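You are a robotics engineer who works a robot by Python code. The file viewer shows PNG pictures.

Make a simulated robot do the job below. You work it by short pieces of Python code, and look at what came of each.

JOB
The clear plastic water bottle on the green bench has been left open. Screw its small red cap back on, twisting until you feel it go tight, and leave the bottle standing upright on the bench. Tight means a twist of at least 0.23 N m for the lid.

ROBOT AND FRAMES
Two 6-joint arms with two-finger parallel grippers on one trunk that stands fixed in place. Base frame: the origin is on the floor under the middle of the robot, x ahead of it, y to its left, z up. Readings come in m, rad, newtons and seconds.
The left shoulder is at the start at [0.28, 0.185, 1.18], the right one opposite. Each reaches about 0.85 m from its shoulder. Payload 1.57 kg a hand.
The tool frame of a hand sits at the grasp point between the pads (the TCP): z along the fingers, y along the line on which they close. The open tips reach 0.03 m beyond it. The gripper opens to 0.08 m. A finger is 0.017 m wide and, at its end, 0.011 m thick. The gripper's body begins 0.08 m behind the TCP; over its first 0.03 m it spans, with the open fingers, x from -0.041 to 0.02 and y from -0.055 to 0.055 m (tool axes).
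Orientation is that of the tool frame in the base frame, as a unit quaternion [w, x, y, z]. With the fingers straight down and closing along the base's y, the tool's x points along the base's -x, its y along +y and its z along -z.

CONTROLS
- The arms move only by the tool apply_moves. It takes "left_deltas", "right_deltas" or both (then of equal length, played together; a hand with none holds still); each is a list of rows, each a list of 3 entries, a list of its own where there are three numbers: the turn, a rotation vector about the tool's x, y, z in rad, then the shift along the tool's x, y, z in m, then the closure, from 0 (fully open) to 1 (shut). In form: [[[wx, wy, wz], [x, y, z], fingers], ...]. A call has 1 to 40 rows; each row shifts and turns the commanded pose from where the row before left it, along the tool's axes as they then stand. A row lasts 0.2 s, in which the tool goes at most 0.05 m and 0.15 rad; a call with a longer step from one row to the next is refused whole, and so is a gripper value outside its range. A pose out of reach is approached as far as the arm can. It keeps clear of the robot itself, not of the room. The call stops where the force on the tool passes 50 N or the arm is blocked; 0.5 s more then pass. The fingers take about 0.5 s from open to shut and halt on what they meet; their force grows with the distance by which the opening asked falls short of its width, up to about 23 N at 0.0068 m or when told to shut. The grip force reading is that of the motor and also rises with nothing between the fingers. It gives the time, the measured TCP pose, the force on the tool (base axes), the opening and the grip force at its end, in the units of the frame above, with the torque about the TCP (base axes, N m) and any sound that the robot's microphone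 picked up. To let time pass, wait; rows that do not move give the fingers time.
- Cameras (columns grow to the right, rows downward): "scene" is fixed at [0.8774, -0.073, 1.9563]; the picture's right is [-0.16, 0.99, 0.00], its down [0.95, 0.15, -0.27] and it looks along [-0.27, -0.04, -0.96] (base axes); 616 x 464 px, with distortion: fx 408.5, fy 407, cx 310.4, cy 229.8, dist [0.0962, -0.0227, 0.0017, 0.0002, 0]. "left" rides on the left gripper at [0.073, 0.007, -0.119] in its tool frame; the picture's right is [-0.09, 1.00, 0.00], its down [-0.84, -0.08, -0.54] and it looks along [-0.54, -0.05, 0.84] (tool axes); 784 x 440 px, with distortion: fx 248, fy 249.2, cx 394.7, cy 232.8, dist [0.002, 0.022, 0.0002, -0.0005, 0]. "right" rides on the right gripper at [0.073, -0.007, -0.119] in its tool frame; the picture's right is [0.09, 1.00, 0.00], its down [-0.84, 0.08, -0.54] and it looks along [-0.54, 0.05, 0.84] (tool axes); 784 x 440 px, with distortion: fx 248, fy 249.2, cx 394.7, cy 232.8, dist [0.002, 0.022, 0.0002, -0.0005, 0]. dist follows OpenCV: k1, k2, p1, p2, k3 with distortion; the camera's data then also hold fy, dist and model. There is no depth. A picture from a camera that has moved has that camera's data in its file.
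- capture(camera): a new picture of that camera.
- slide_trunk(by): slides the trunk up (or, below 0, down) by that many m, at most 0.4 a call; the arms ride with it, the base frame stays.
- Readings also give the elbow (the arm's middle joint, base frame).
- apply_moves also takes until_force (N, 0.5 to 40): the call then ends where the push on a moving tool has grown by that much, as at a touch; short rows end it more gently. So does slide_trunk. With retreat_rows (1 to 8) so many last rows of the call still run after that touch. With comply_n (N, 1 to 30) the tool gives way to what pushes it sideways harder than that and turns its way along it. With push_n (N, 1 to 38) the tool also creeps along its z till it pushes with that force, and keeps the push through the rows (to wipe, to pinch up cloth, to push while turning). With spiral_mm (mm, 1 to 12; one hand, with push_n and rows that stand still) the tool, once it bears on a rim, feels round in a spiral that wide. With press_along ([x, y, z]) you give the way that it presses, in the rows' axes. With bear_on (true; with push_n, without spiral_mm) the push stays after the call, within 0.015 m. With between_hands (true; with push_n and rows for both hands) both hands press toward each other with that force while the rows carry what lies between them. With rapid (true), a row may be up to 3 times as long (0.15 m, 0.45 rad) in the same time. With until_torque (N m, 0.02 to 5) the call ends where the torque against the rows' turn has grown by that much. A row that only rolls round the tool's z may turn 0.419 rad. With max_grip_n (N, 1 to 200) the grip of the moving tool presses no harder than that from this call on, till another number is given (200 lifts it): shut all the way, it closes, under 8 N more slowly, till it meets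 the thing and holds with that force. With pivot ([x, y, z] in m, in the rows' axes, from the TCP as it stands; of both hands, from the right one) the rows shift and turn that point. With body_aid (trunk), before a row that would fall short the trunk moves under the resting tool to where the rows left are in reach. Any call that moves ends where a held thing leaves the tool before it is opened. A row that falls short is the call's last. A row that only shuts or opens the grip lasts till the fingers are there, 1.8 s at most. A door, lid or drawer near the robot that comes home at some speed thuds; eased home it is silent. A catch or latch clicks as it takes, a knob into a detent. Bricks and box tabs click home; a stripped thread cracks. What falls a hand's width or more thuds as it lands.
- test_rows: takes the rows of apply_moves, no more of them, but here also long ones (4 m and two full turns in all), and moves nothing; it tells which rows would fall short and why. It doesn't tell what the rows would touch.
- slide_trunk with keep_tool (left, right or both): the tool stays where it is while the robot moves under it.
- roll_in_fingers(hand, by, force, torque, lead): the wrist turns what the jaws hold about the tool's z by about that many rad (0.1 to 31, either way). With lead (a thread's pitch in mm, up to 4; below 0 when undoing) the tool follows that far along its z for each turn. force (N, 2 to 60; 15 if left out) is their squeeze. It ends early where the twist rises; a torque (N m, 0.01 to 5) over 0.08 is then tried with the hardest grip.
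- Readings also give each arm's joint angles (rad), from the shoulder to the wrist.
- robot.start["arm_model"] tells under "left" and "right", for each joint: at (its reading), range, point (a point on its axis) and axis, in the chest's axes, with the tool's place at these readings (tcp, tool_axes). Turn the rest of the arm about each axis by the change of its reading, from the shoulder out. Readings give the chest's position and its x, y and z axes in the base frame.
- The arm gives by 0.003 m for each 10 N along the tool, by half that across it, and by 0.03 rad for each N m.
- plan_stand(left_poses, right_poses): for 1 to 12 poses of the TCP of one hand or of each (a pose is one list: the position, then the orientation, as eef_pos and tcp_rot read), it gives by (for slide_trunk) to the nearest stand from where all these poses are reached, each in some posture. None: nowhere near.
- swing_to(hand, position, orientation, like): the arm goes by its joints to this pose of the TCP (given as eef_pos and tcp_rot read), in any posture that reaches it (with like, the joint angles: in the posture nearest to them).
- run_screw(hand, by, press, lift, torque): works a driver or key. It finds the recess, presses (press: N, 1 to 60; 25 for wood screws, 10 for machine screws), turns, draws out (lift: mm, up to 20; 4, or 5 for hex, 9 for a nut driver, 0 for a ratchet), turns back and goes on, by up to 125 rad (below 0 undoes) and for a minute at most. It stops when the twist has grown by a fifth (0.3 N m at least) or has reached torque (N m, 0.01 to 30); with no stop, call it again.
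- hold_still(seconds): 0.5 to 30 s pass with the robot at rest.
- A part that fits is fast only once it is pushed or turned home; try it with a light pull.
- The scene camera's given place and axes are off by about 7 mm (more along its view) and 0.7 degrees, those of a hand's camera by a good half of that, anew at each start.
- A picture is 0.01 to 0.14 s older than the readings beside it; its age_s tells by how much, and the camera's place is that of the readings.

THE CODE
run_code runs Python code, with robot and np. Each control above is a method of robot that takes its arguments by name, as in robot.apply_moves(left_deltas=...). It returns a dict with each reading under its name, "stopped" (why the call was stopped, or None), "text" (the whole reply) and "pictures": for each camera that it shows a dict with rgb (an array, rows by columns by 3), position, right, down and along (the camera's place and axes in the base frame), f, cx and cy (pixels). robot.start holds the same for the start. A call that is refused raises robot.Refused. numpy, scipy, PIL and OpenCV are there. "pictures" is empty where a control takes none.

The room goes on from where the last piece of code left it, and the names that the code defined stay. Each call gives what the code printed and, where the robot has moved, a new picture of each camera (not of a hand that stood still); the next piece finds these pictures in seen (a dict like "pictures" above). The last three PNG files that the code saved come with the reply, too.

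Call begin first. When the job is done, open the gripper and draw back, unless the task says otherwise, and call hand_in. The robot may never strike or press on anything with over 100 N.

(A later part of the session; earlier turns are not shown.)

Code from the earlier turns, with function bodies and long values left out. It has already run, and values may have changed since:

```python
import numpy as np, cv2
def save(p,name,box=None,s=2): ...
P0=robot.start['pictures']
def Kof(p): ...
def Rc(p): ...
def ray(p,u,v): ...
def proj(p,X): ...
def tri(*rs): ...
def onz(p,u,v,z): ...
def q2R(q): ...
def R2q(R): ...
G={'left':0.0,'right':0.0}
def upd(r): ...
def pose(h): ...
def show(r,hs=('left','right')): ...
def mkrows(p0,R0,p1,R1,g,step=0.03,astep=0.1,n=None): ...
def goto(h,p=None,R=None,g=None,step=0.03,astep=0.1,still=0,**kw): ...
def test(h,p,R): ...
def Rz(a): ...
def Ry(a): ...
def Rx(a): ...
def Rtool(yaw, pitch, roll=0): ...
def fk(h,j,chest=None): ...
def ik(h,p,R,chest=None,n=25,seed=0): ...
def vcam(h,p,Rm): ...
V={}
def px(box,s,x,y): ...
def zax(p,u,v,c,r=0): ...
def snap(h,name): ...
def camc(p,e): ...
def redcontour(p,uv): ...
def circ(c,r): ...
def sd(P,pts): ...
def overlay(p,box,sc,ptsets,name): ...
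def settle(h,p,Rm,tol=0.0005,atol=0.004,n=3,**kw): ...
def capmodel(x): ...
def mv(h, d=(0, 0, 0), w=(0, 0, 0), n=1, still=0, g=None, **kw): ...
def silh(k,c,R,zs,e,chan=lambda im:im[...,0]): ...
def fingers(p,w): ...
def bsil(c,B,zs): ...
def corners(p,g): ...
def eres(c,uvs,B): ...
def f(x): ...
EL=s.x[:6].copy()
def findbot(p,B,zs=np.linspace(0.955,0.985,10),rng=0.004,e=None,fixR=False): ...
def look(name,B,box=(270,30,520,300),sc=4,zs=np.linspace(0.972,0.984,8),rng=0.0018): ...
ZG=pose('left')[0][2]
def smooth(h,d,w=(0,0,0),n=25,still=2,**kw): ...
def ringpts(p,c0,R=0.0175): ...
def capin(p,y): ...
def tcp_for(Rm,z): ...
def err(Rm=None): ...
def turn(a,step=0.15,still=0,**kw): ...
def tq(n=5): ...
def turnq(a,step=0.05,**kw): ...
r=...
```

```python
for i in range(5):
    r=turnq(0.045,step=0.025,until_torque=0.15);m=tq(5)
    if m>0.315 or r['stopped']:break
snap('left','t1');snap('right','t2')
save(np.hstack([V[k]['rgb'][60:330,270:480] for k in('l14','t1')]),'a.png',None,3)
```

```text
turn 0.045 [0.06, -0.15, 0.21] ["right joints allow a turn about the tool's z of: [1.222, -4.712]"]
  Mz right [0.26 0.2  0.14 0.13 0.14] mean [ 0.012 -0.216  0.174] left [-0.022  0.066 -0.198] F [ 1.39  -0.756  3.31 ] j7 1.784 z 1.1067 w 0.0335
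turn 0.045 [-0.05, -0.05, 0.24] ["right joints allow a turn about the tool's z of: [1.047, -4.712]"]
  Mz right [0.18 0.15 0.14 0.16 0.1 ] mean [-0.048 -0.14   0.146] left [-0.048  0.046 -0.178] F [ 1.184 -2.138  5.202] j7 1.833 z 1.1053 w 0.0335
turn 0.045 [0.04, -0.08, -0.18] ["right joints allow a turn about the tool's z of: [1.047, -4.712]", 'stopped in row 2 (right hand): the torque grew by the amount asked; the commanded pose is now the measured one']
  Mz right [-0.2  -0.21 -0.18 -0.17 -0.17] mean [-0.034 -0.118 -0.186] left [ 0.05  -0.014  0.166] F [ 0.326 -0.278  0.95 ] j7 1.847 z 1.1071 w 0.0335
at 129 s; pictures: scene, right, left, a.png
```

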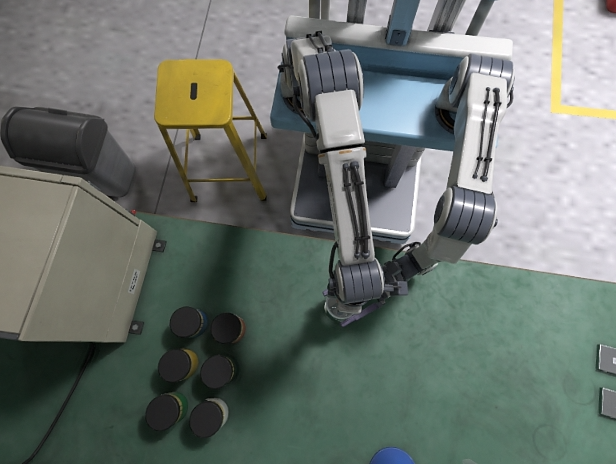

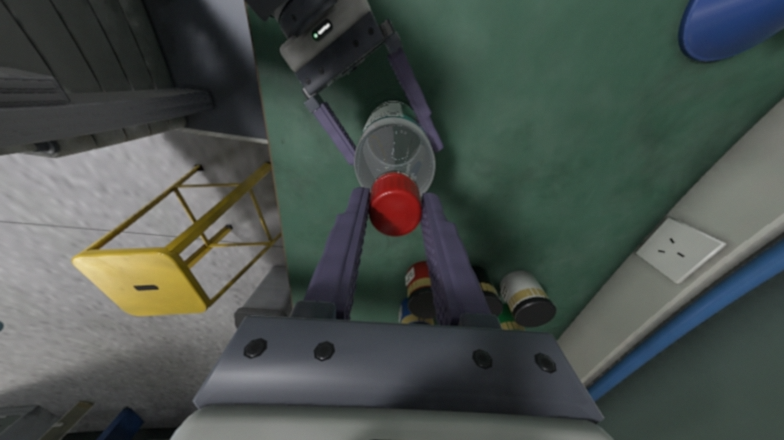

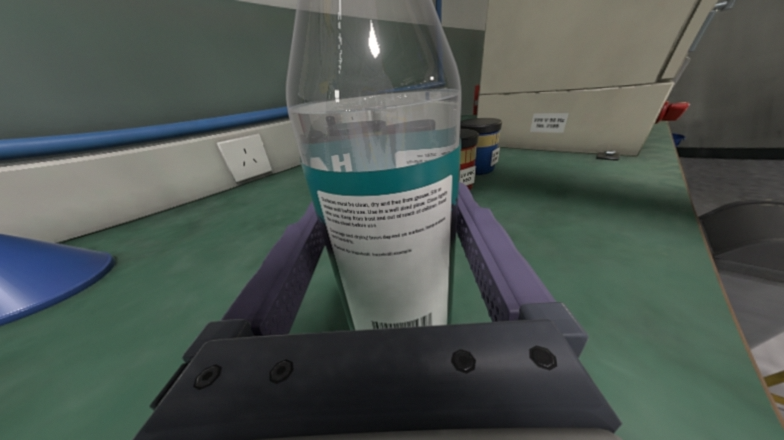

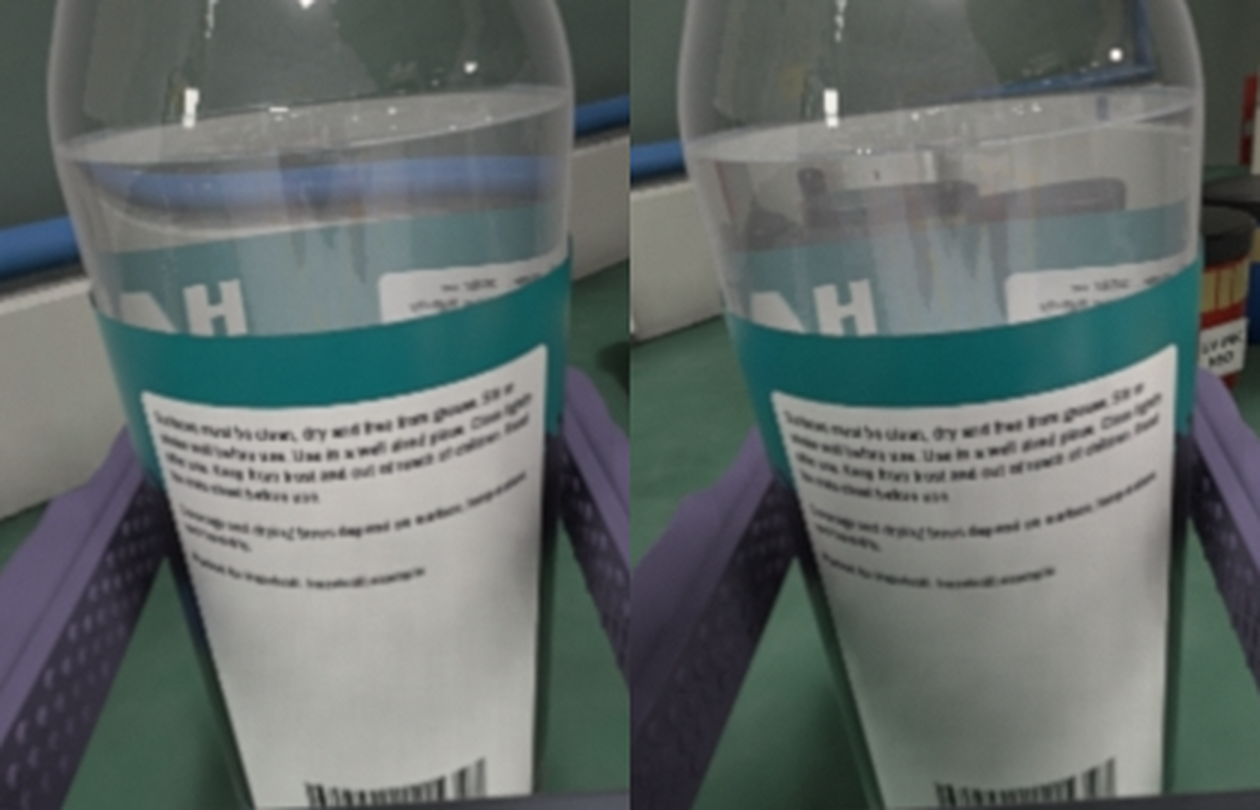

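```python
log=[]
for i in range(10):
    r=upd(robot.apply_moves(right_deltas=[[[0,0,0.015],[0,0,0],1.0]]*2,until_torque=0.7))
    ex=[l for l in r['text'].splitlines() if not l.startswith(('left_','right','chest','trunk','time'))]
    log.append((r['right_joint angles'][6],r['right_moment'][2],r['left_moment'][2]));print(log[-1],r['right_moment'],r['right_contact_force'],r['right_grip_width'],ex)
    if r['stopped'] or (r['right_moment'][2]-r['left_moment'][2])/2>0.33:break
m=tq(4)
```

```text
(1.861, 0.16, -0.12) [0.01, -0.02, 0.16] [0.4, -0.7, 0.5] 0.0335 []
(1.894, 0.32, -0.31) [0.01, 0.02, 0.32] [-0.2, 0.2, 0.5] 0.0335 []
(1.923, 0.33, -0.35) [-0.04, -0.08, 0.33] [-0.2, -1.5, 1.0] 0.0335 []
  Mz right [0.34 0.22 0.22 0.26] mean [-0.07   -0.1275  0.26  ] left [ 0.      0.0675 -0.2725] F [ 0.2275 -0.8975  0.9475] j7 1.927 z 1.1072 w 0.0335
at 133 s; pictures: scene, right, left
```

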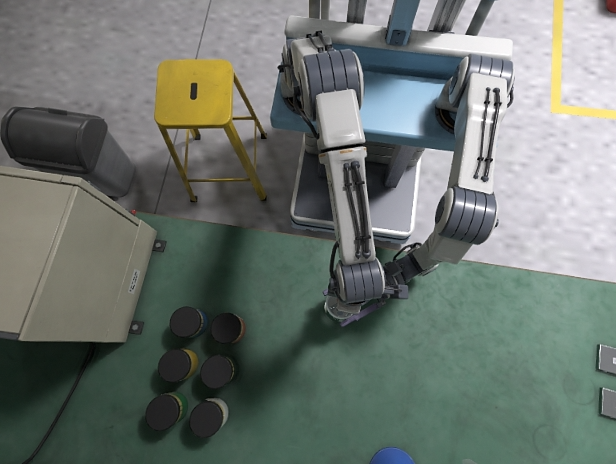

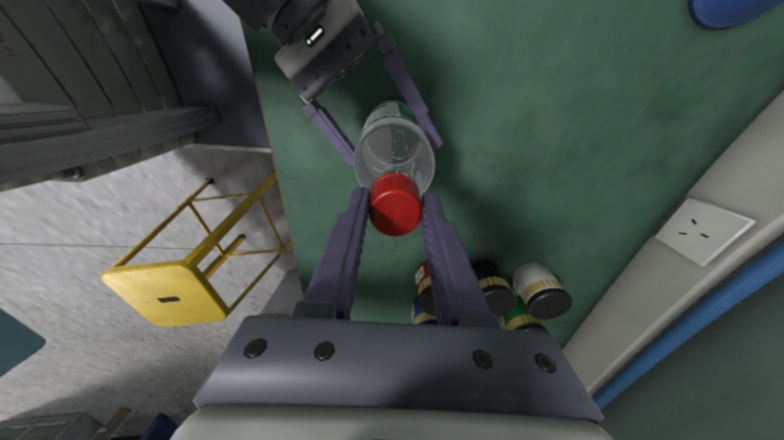

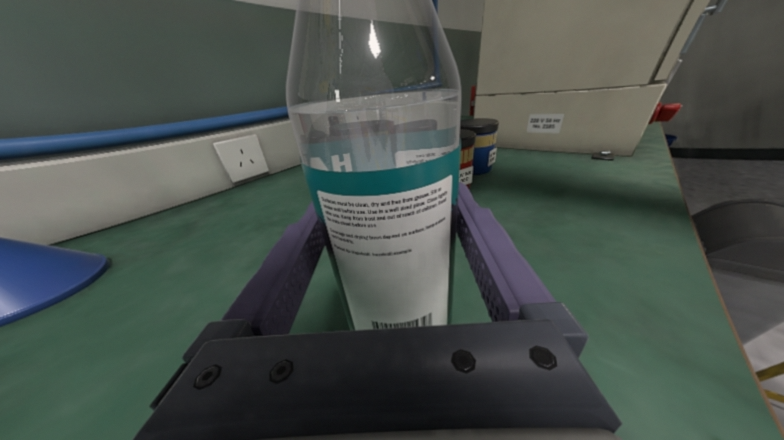

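```python
r=mv('right',g=0.2,still=3);show(r);print([l for l in r['text'].splitlines() if not l.startswith(('left_','right','chest','trunk','time'))])
r=mv('right',(0,0,0.07),n=7,still=1,until_force=5);show(r,['right'])
r=goto('right',[0.74,-0.08,1.19],Rtool(20,0,0),g=0.0,step=0.02,astep=0.14);show(r,['right'])
pv=np.array([0.715,-0.105,1.12]);Rv=Rtool(58,42)
print(proj(vcam('right',pv,Rv),[[0.764,-0.032,1.085]]),test('right',pv,Rv),ik('right',pv,Rv,n=6))
```

```text
t 134.2 stopped: None
  left p [0.7621, -0.0292, 0.9487] q [0.312, 0.636, -0.31, 0.634] F [0.6, 0.2, -4.7] M [0.08, -0.02, 0.01] w 0.0719 gf 16.8 j [-0.106, 1.272, 0.0, 1.92, 2.337, 1.606, -0.035]
  right p [0.7629, -0.0326, 1.1067] q [0.003, 0.723, 0.691, 0.0] F [0.3, 0.2, 0.2] M [0.01, 0.02, 0.0] w 0.0645 gf 0.1 j [-0.309, 0.648, 0.0, 1.353, -0.007, 1.14, 1.929]
[]
t 137.5 stopped: None
  right p [0.7646, -0.0314, 1.1758] q [0.003, 0.723, 0.691, 0.0] F [-0.6, -0.2, 0.1] M [-0.03, 0.02, 0.03] w 0.0645 gf 0.2 j [-0.311, 0.599, 0.0, 1.196, -0.007, 1.346, 1.927]
t 141.2 stopped: None
  right p [0.7395, -0.0814, 1.1908] q [-0.001, -0.175, 0.985, -0.001] F [0.0, -0.3, -0.4] M [0.02, 0.03, 0.02] w 0.0801 gf 0.1 j [-0.223, 0.471, 0.0, 1.358, -0.002, 1.312, -0.126]
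[[387.2667 218.0315]] every row is in reach [array([ 0.1375,  0.3206,  0.    ,  2.0887,  1.1229,  0.7445, -2.0205])]
at 141 s; pictures: scene, right, left
```

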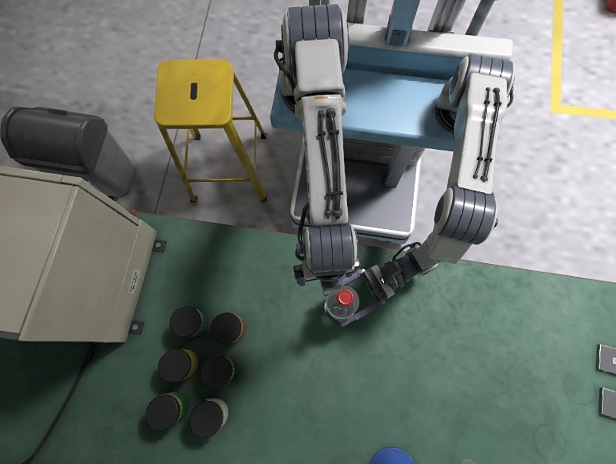

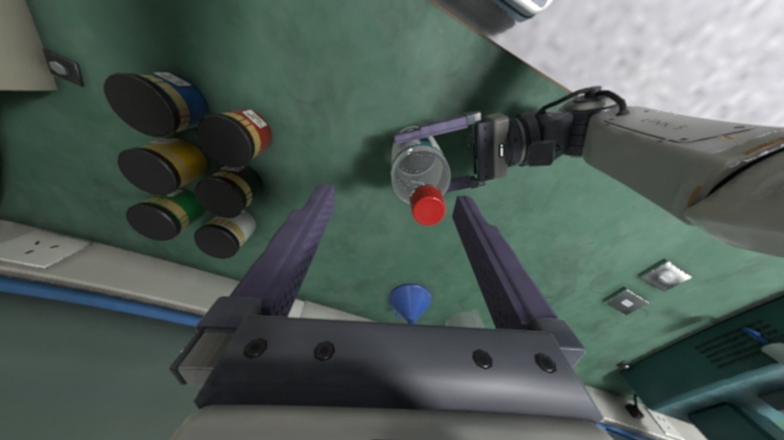

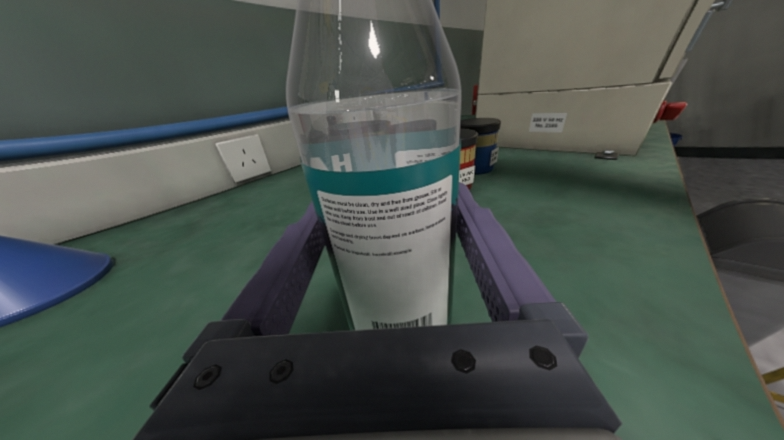

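```python
r=goto('right',[0.62,-0.22,1.25],Rtool(20,0,0),step=0.03);show(r,['right'])
r=mv('left',(0,0,0.016),n=6,still=4);show(r,['left']);print(r.get('left_mean force'))
p0,R0=pose('left')
r=smooth('left',[0.943-p0[0],-0.003-p0[1],0],(0,0,np.radians(4)),n=24,still=3);show(r,['left']);print(r.get('left_mean force'))
p0,R0=pose('left');w=np.cross(R0[:,0],[0,0,1.]);print(w)
r=mv('left',(0,0,-(p0[2]-ZG-0.004)),w*0.7,n=5,still=3);show(r,['left']);print(r.get('left_mean force'))
r=mv('left',(0,0,-0.008),n=12,until_force=6);show(r,['left'])
r=upd(robot.hold_still(seconds=1));show(r,['left']);print(r.get('left_mean force'),pose('left')[1][:,0])
```

```text
t 143.0 stopped: None
  right p [0.6189, -0.2179, 1.2517] q [0.0, -0.176, 0.984, 0.0] F [-0.1, 0.5, -0.2] M [-0.01, -0.01, -0.02] w 0.0801 gf 0.2 j [0.099, 0.035, 0.0, 1.763, 0.0, 1.342, -0.452]
t 145.1 stopped: None
  left p [0.7615, -0.0288, 0.9655] q [0.313, 0.637, -0.309, 0.634] F [-0.2, 0.2, -7.0] M [0.01, 0.04, 0.0] w 0.0719 gf 17.2 j [-0.106, 1.225, 0.0, 1.958, 2.337, 1.599, -0.024]
[-0.19, -0.09, -6.49]
t 151.0 stopped: None
  left p [0.9425, -0.0044, 0.965] q [0.292, 0.645, -0.287, 0.645] F [0.2, 0.6, -6.4] M [0.02, 0.01, 0.0] w 0.0719 gf 16.8 j [-0.04, 1.419, 0.0, 1.169, 2.258, 1.199, 0.424]
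[0.03, 0.13, -6.92]
[ 0.0065 -0.0029  0.    ]
t 152.7 stopped: None
  left p [0.9423, -0.0027, 0.9529] q [0.286, 0.649, -0.286, 0.644] F [0.2, -0.4, -6.9] M [-0.01, 0.05, 0.0] w 0.0719 gf 16.8 j [-0.042, 1.445, 0.0, 1.154, 2.267, 1.194, 0.41]
[0.2, 0.03, -6.5]
t 155.6 stopped: stopped in row 12 (left hand): the force on the tool changed by as much as was asked; the commanded pose now lies on the row's line, as far along as the tool got
  left p [0.9419, -0.0032, 0.9496] q [0.287, 0.648, -0.286, 0.645] F [0.3, -0.2, -3.0] M [0.0, -0.05, 0.0] w 0.0719 gf 17.2 j [-0.042, 1.463, 0.0, 1.134, 2.269, 1.197, 0.41]
t 156.6 stopped: None
  left p [0.9419, -0.0032, 0.9496] q [0.287, 0.647, -0.287, 0.646] F [-0.1, -0.3, -3.3] M [0.01, -0.01, 0.02] w 0.0719 gf 17.3 j [-0.042, 1.463, 0.0, 1.134, 2.269, 1.197, 0.412]
[-0.77, -0.24, -3.03] [ 0.0013 -0.0006  1.    ]
at 157 s; pictures: scene, right, left
```

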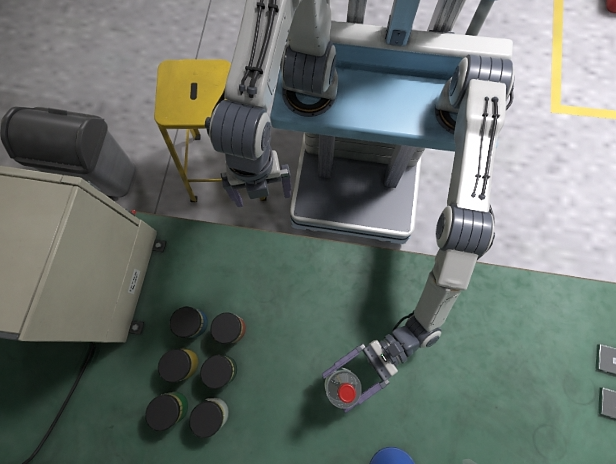

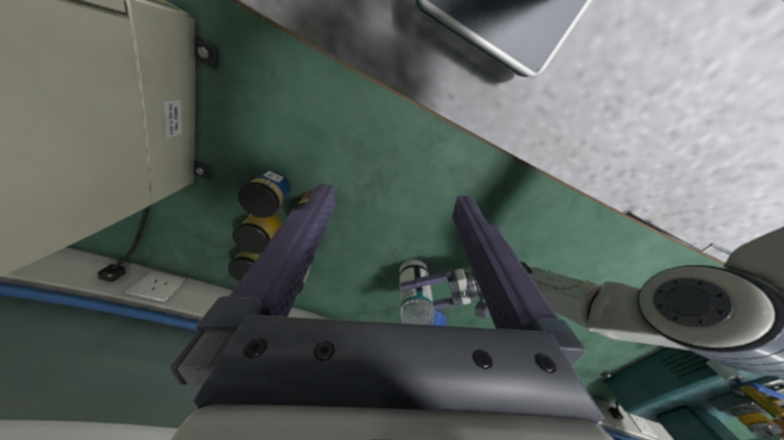

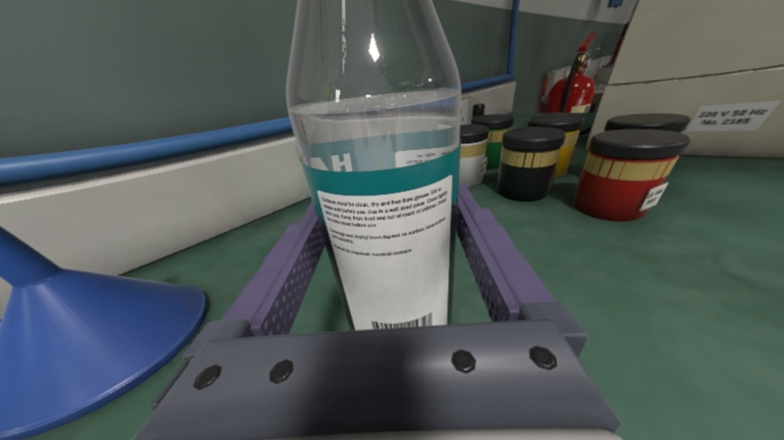

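```python
r=mv('left',(0,0,-0.0008),n=2,still=4);show(r,['left']);print(r.get('left_mean force'))
r=mv('left',g=1.0,still=2,max_grip_n=6);show(r,['left'])
r=mv('left',g=0.0,still=4);show(r,['left'])
p0,R0=pose('left');azl=R0[:,2].copy();azl[2]=0
Bn,t=look('l20',np.r_[(p0+0.001*azl)[:2],0.0374])
r=mv('left',-0.06*azl,n=14,still=1,until_force=2.5);show(r,['left'])
Bn,t=look('l21',Bn)
```

```text
t 157.8 stopped: None
  left p [0.9428, -0.0032, 0.9486] q [0.287, 0.647, -0.287, 0.646] F [0.6, 0.5, -3.7] M [-0.02, -0.02, -0.01] w 0.0719 gf 16.8 j [-0.042, 1.461, 0.0, 1.14, 2.271, 1.199, 0.408]
[0.57, 0.4, -3.76]
t 158.6 stopped: None
  left p [0.9428, -0.0032, 0.9486] q [0.288, 0.647, -0.287, 0.646] F [-0.6, 0.9, -0.7] M [0.02, 0.01, 0.03] w 0.0732 gf 6.9 j [-0.042, 1.461, 0.0, 1.138, 2.269, 1.199, 0.408]
t 160.4 stopped: None
  left p [0.9428, -0.0032, 0.9483] q [0.287, 0.647, -0.287, 0.645] F [-0.3, -0.3, 0.7] M [0.04, -0.01, 0.0] w 0.0803 gf 0.0 j [-0.042, 1.463, 0.0, 1.136, 2.269, 1.199, 0.408]
l20 [ 0.9452 -0.0047  0.0374] sd 0.00018 in tool mm [0.0058 0.3212 2.311 ]
t 164.1 stopped: None
  left p [0.9022, 0.0418, 0.9473] q [0.287, 0.647, -0.287, 0.646] F [0.9, 0.7, 0.0] M [-0.03, 0.0, -0.02] w 0.0803 gf 0.0 j [0.049, 1.386, 0.0, 1.372, 2.22, 1.33, 0.305]
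l21 [ 0.9444 -0.0045  0.0374] sd 0.00022 in tool mm [ 0.1547  0.3205 61.6313]
at 164 s; pictures: scene, left, a.png
```

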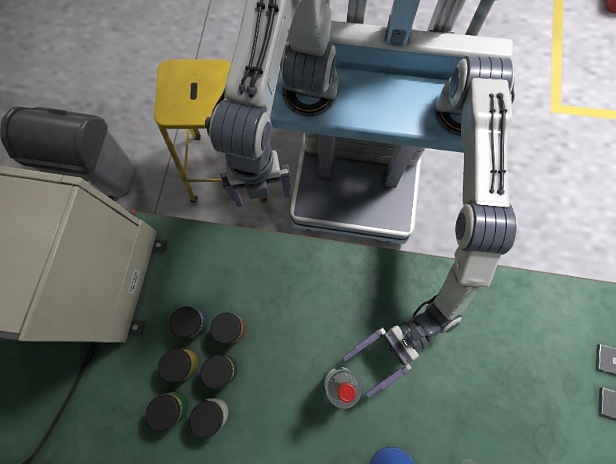

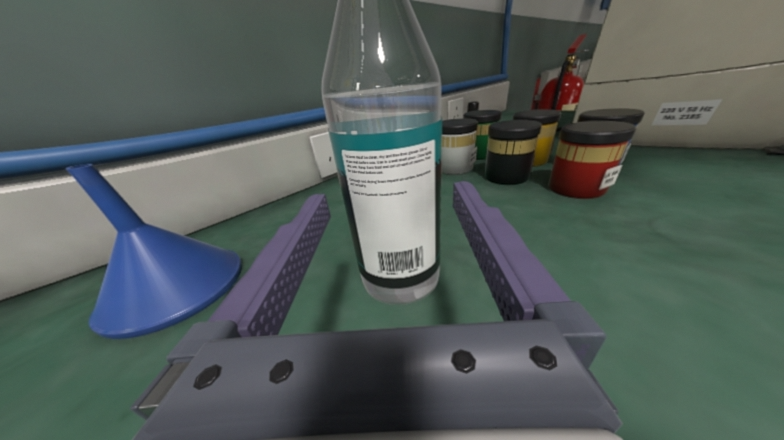

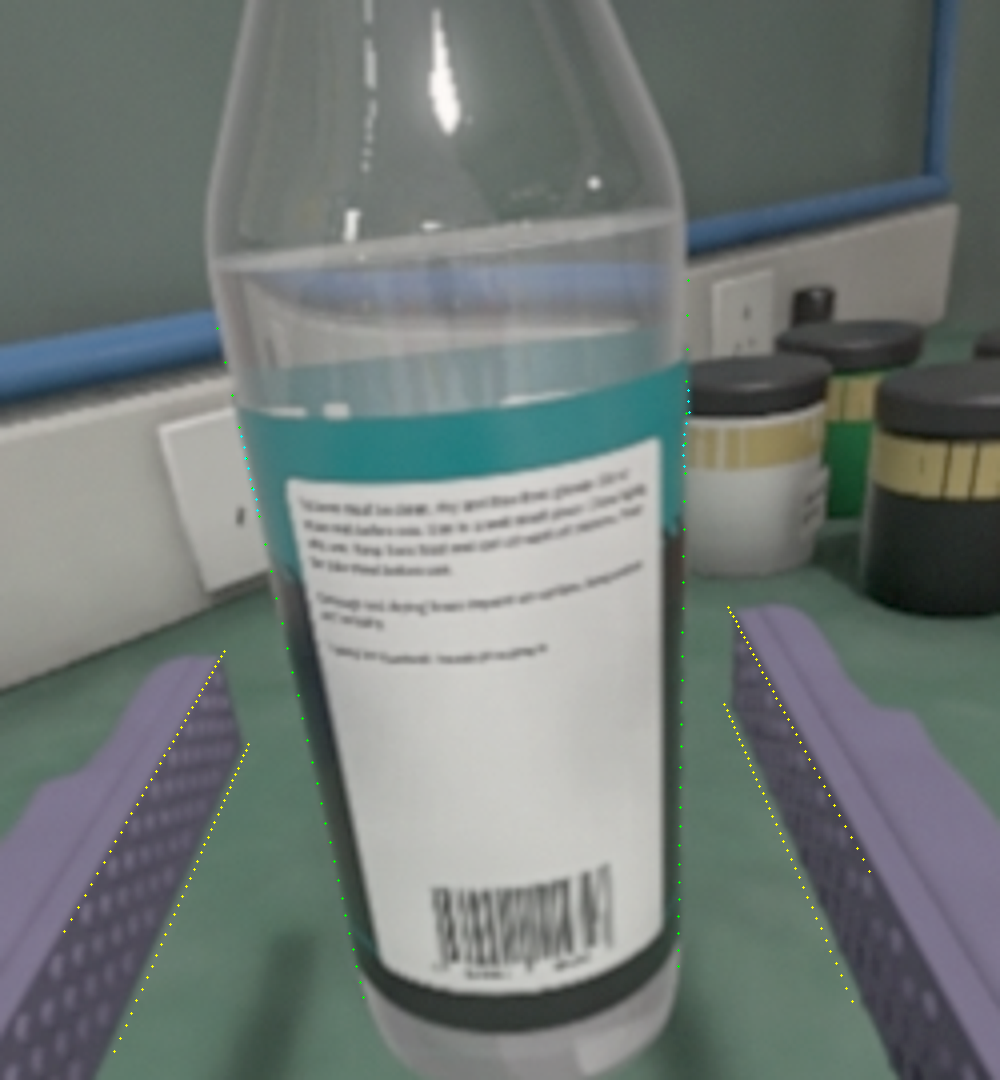

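```python
r=mv('left',-0.035*azl,n=3);
r=mv('left',np.array([0,0,0.055]),n=4,still=2);show(r,['left'])
p=snap('left','f1');c=camc(p,EL);uv=proj(c,[[Bn[0],Bn[1],1.08]])[0];print(uv)
u,v=int(uv[0]),int(uv[1])
a=overlay(p,(u-45,max(0,v-35),u+45,max(0,v-35)+90),8,[],'a.png')
r=mv('left',-0.13*azl+np.array([0,0,0.08]),n=7,still=2);show(r)
r=upd(robot.hold_still(seconds=2))
s2=robot.capture(camera='scene')['pictures']['scene']
save(np.vstack([P0['scene']['rgb'][200:464],s2['rgb'][200:464]]),'b.png',None,2)
```

```text
t 166.6 stopped: None
  left p [0.8798, 0.0665, 1.0023] q [0.286, 0.647, -0.286, 0.646] F [0.9, -0.1, -0.3] M [0.01, -0.01, 0.0] w 0.0803 gf 0.0 j [0.108, 1.203, 0.0, 1.593, 2.169, 1.368, 0.286]
[381.0369  57.1445]
t 168.4 stopped: None
  left p [0.7921, 0.165, 1.0825] q [0.288, 0.647, -0.288, 0.645] F [0.6, 0.3, 0.0] M [-0.05, 0.0, 0.05] w 0.0803 gf 0.0 j [0.386, 0.906, 0.0, 1.972, 1.904, 1.48, 0.25]
  right p [0.6189, -0.2177, 1.2516] q [-0.002, -0.175, 0.985, -0.002] F [1.0, 0.1, -0.3] M [0.01, -0.01, 0.02] w 0.0801 gf 0.0 j [0.098, 0.038, 0.0, 1.761, -0.003, 1.346, -0.449]
at 170 s; pictures: scene, left, a.png, b.png
```

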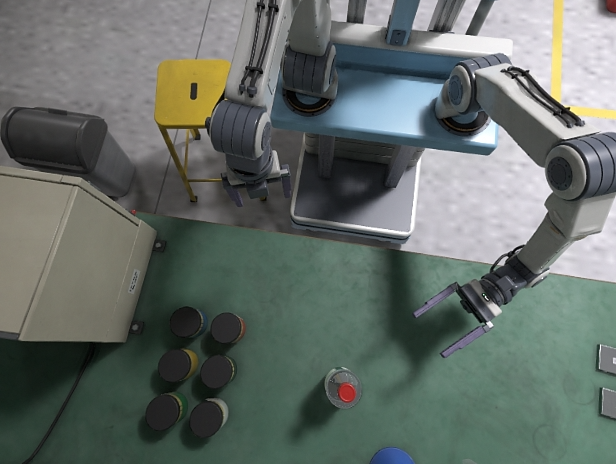

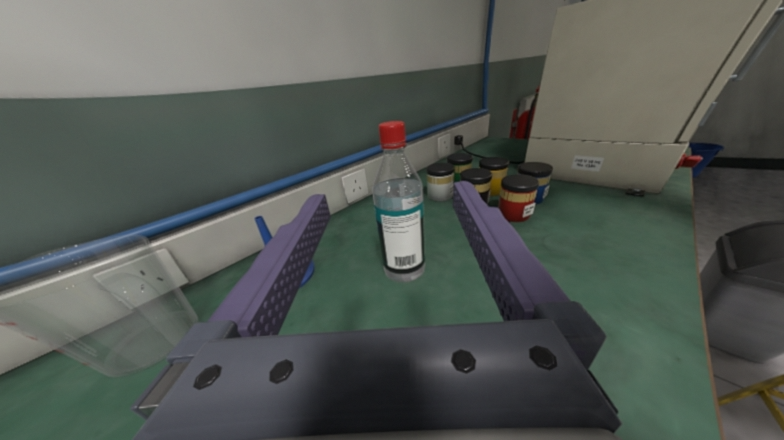

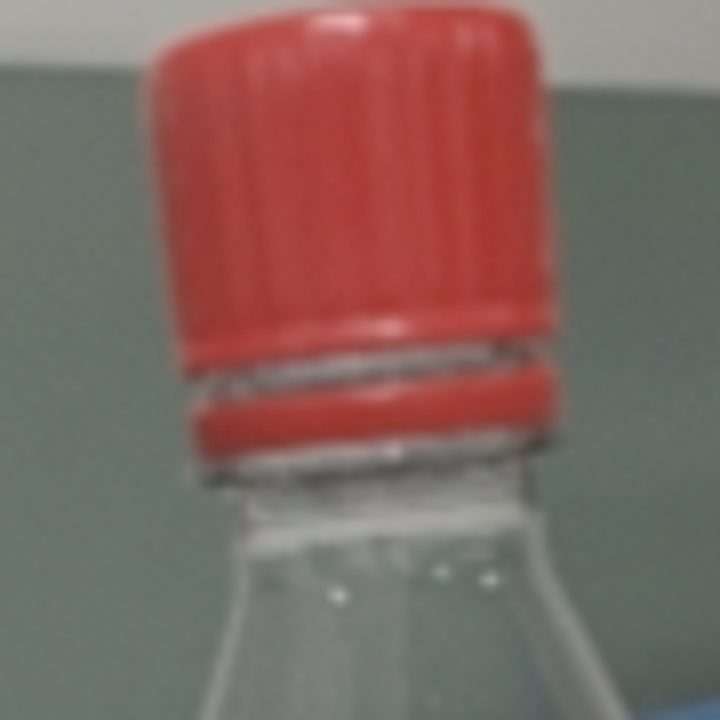

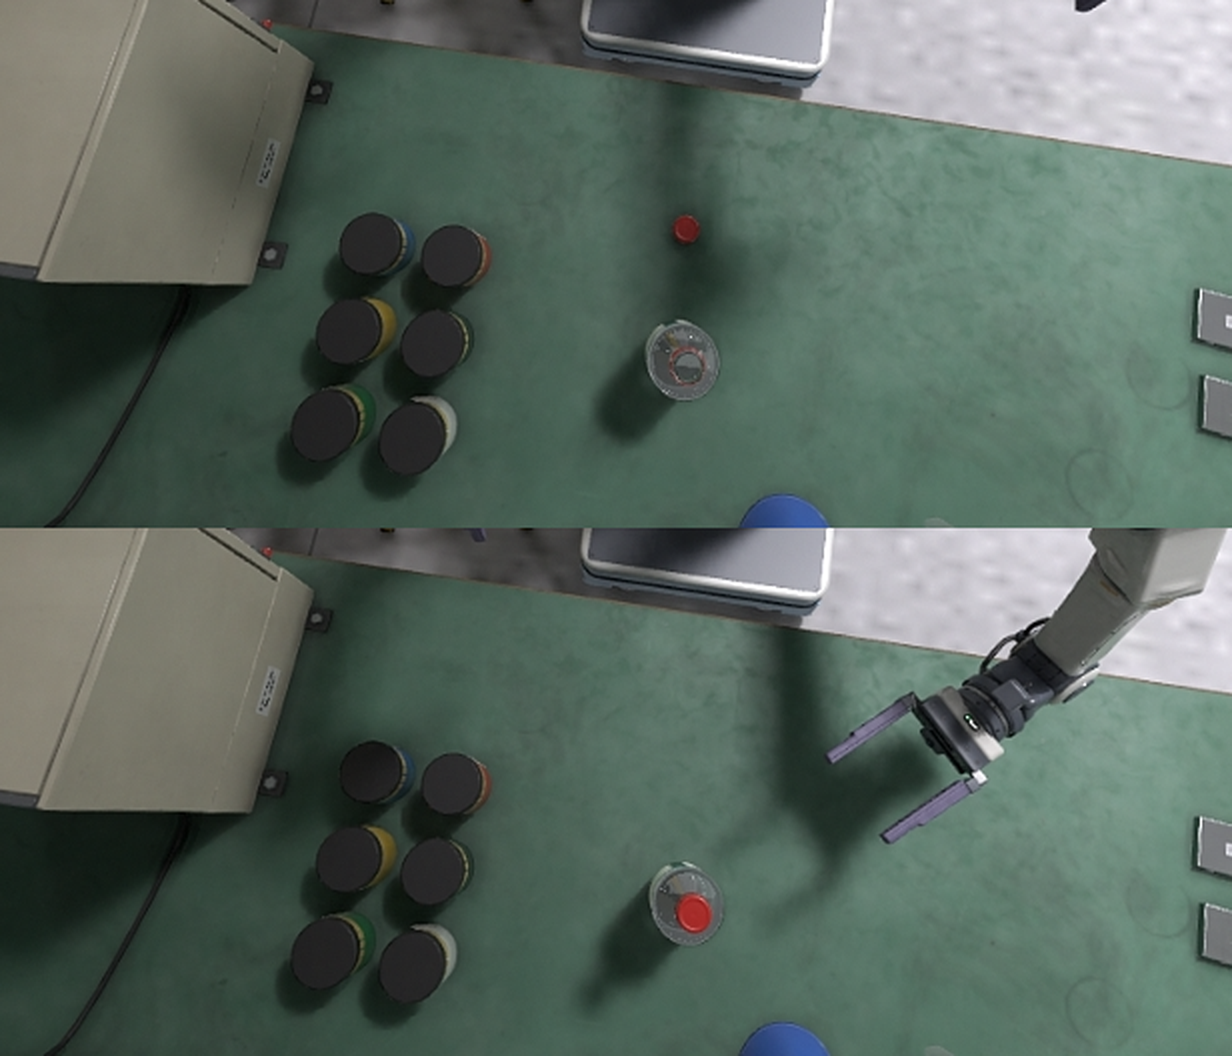

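Request:
hand_in()

```text
Handed in.
```

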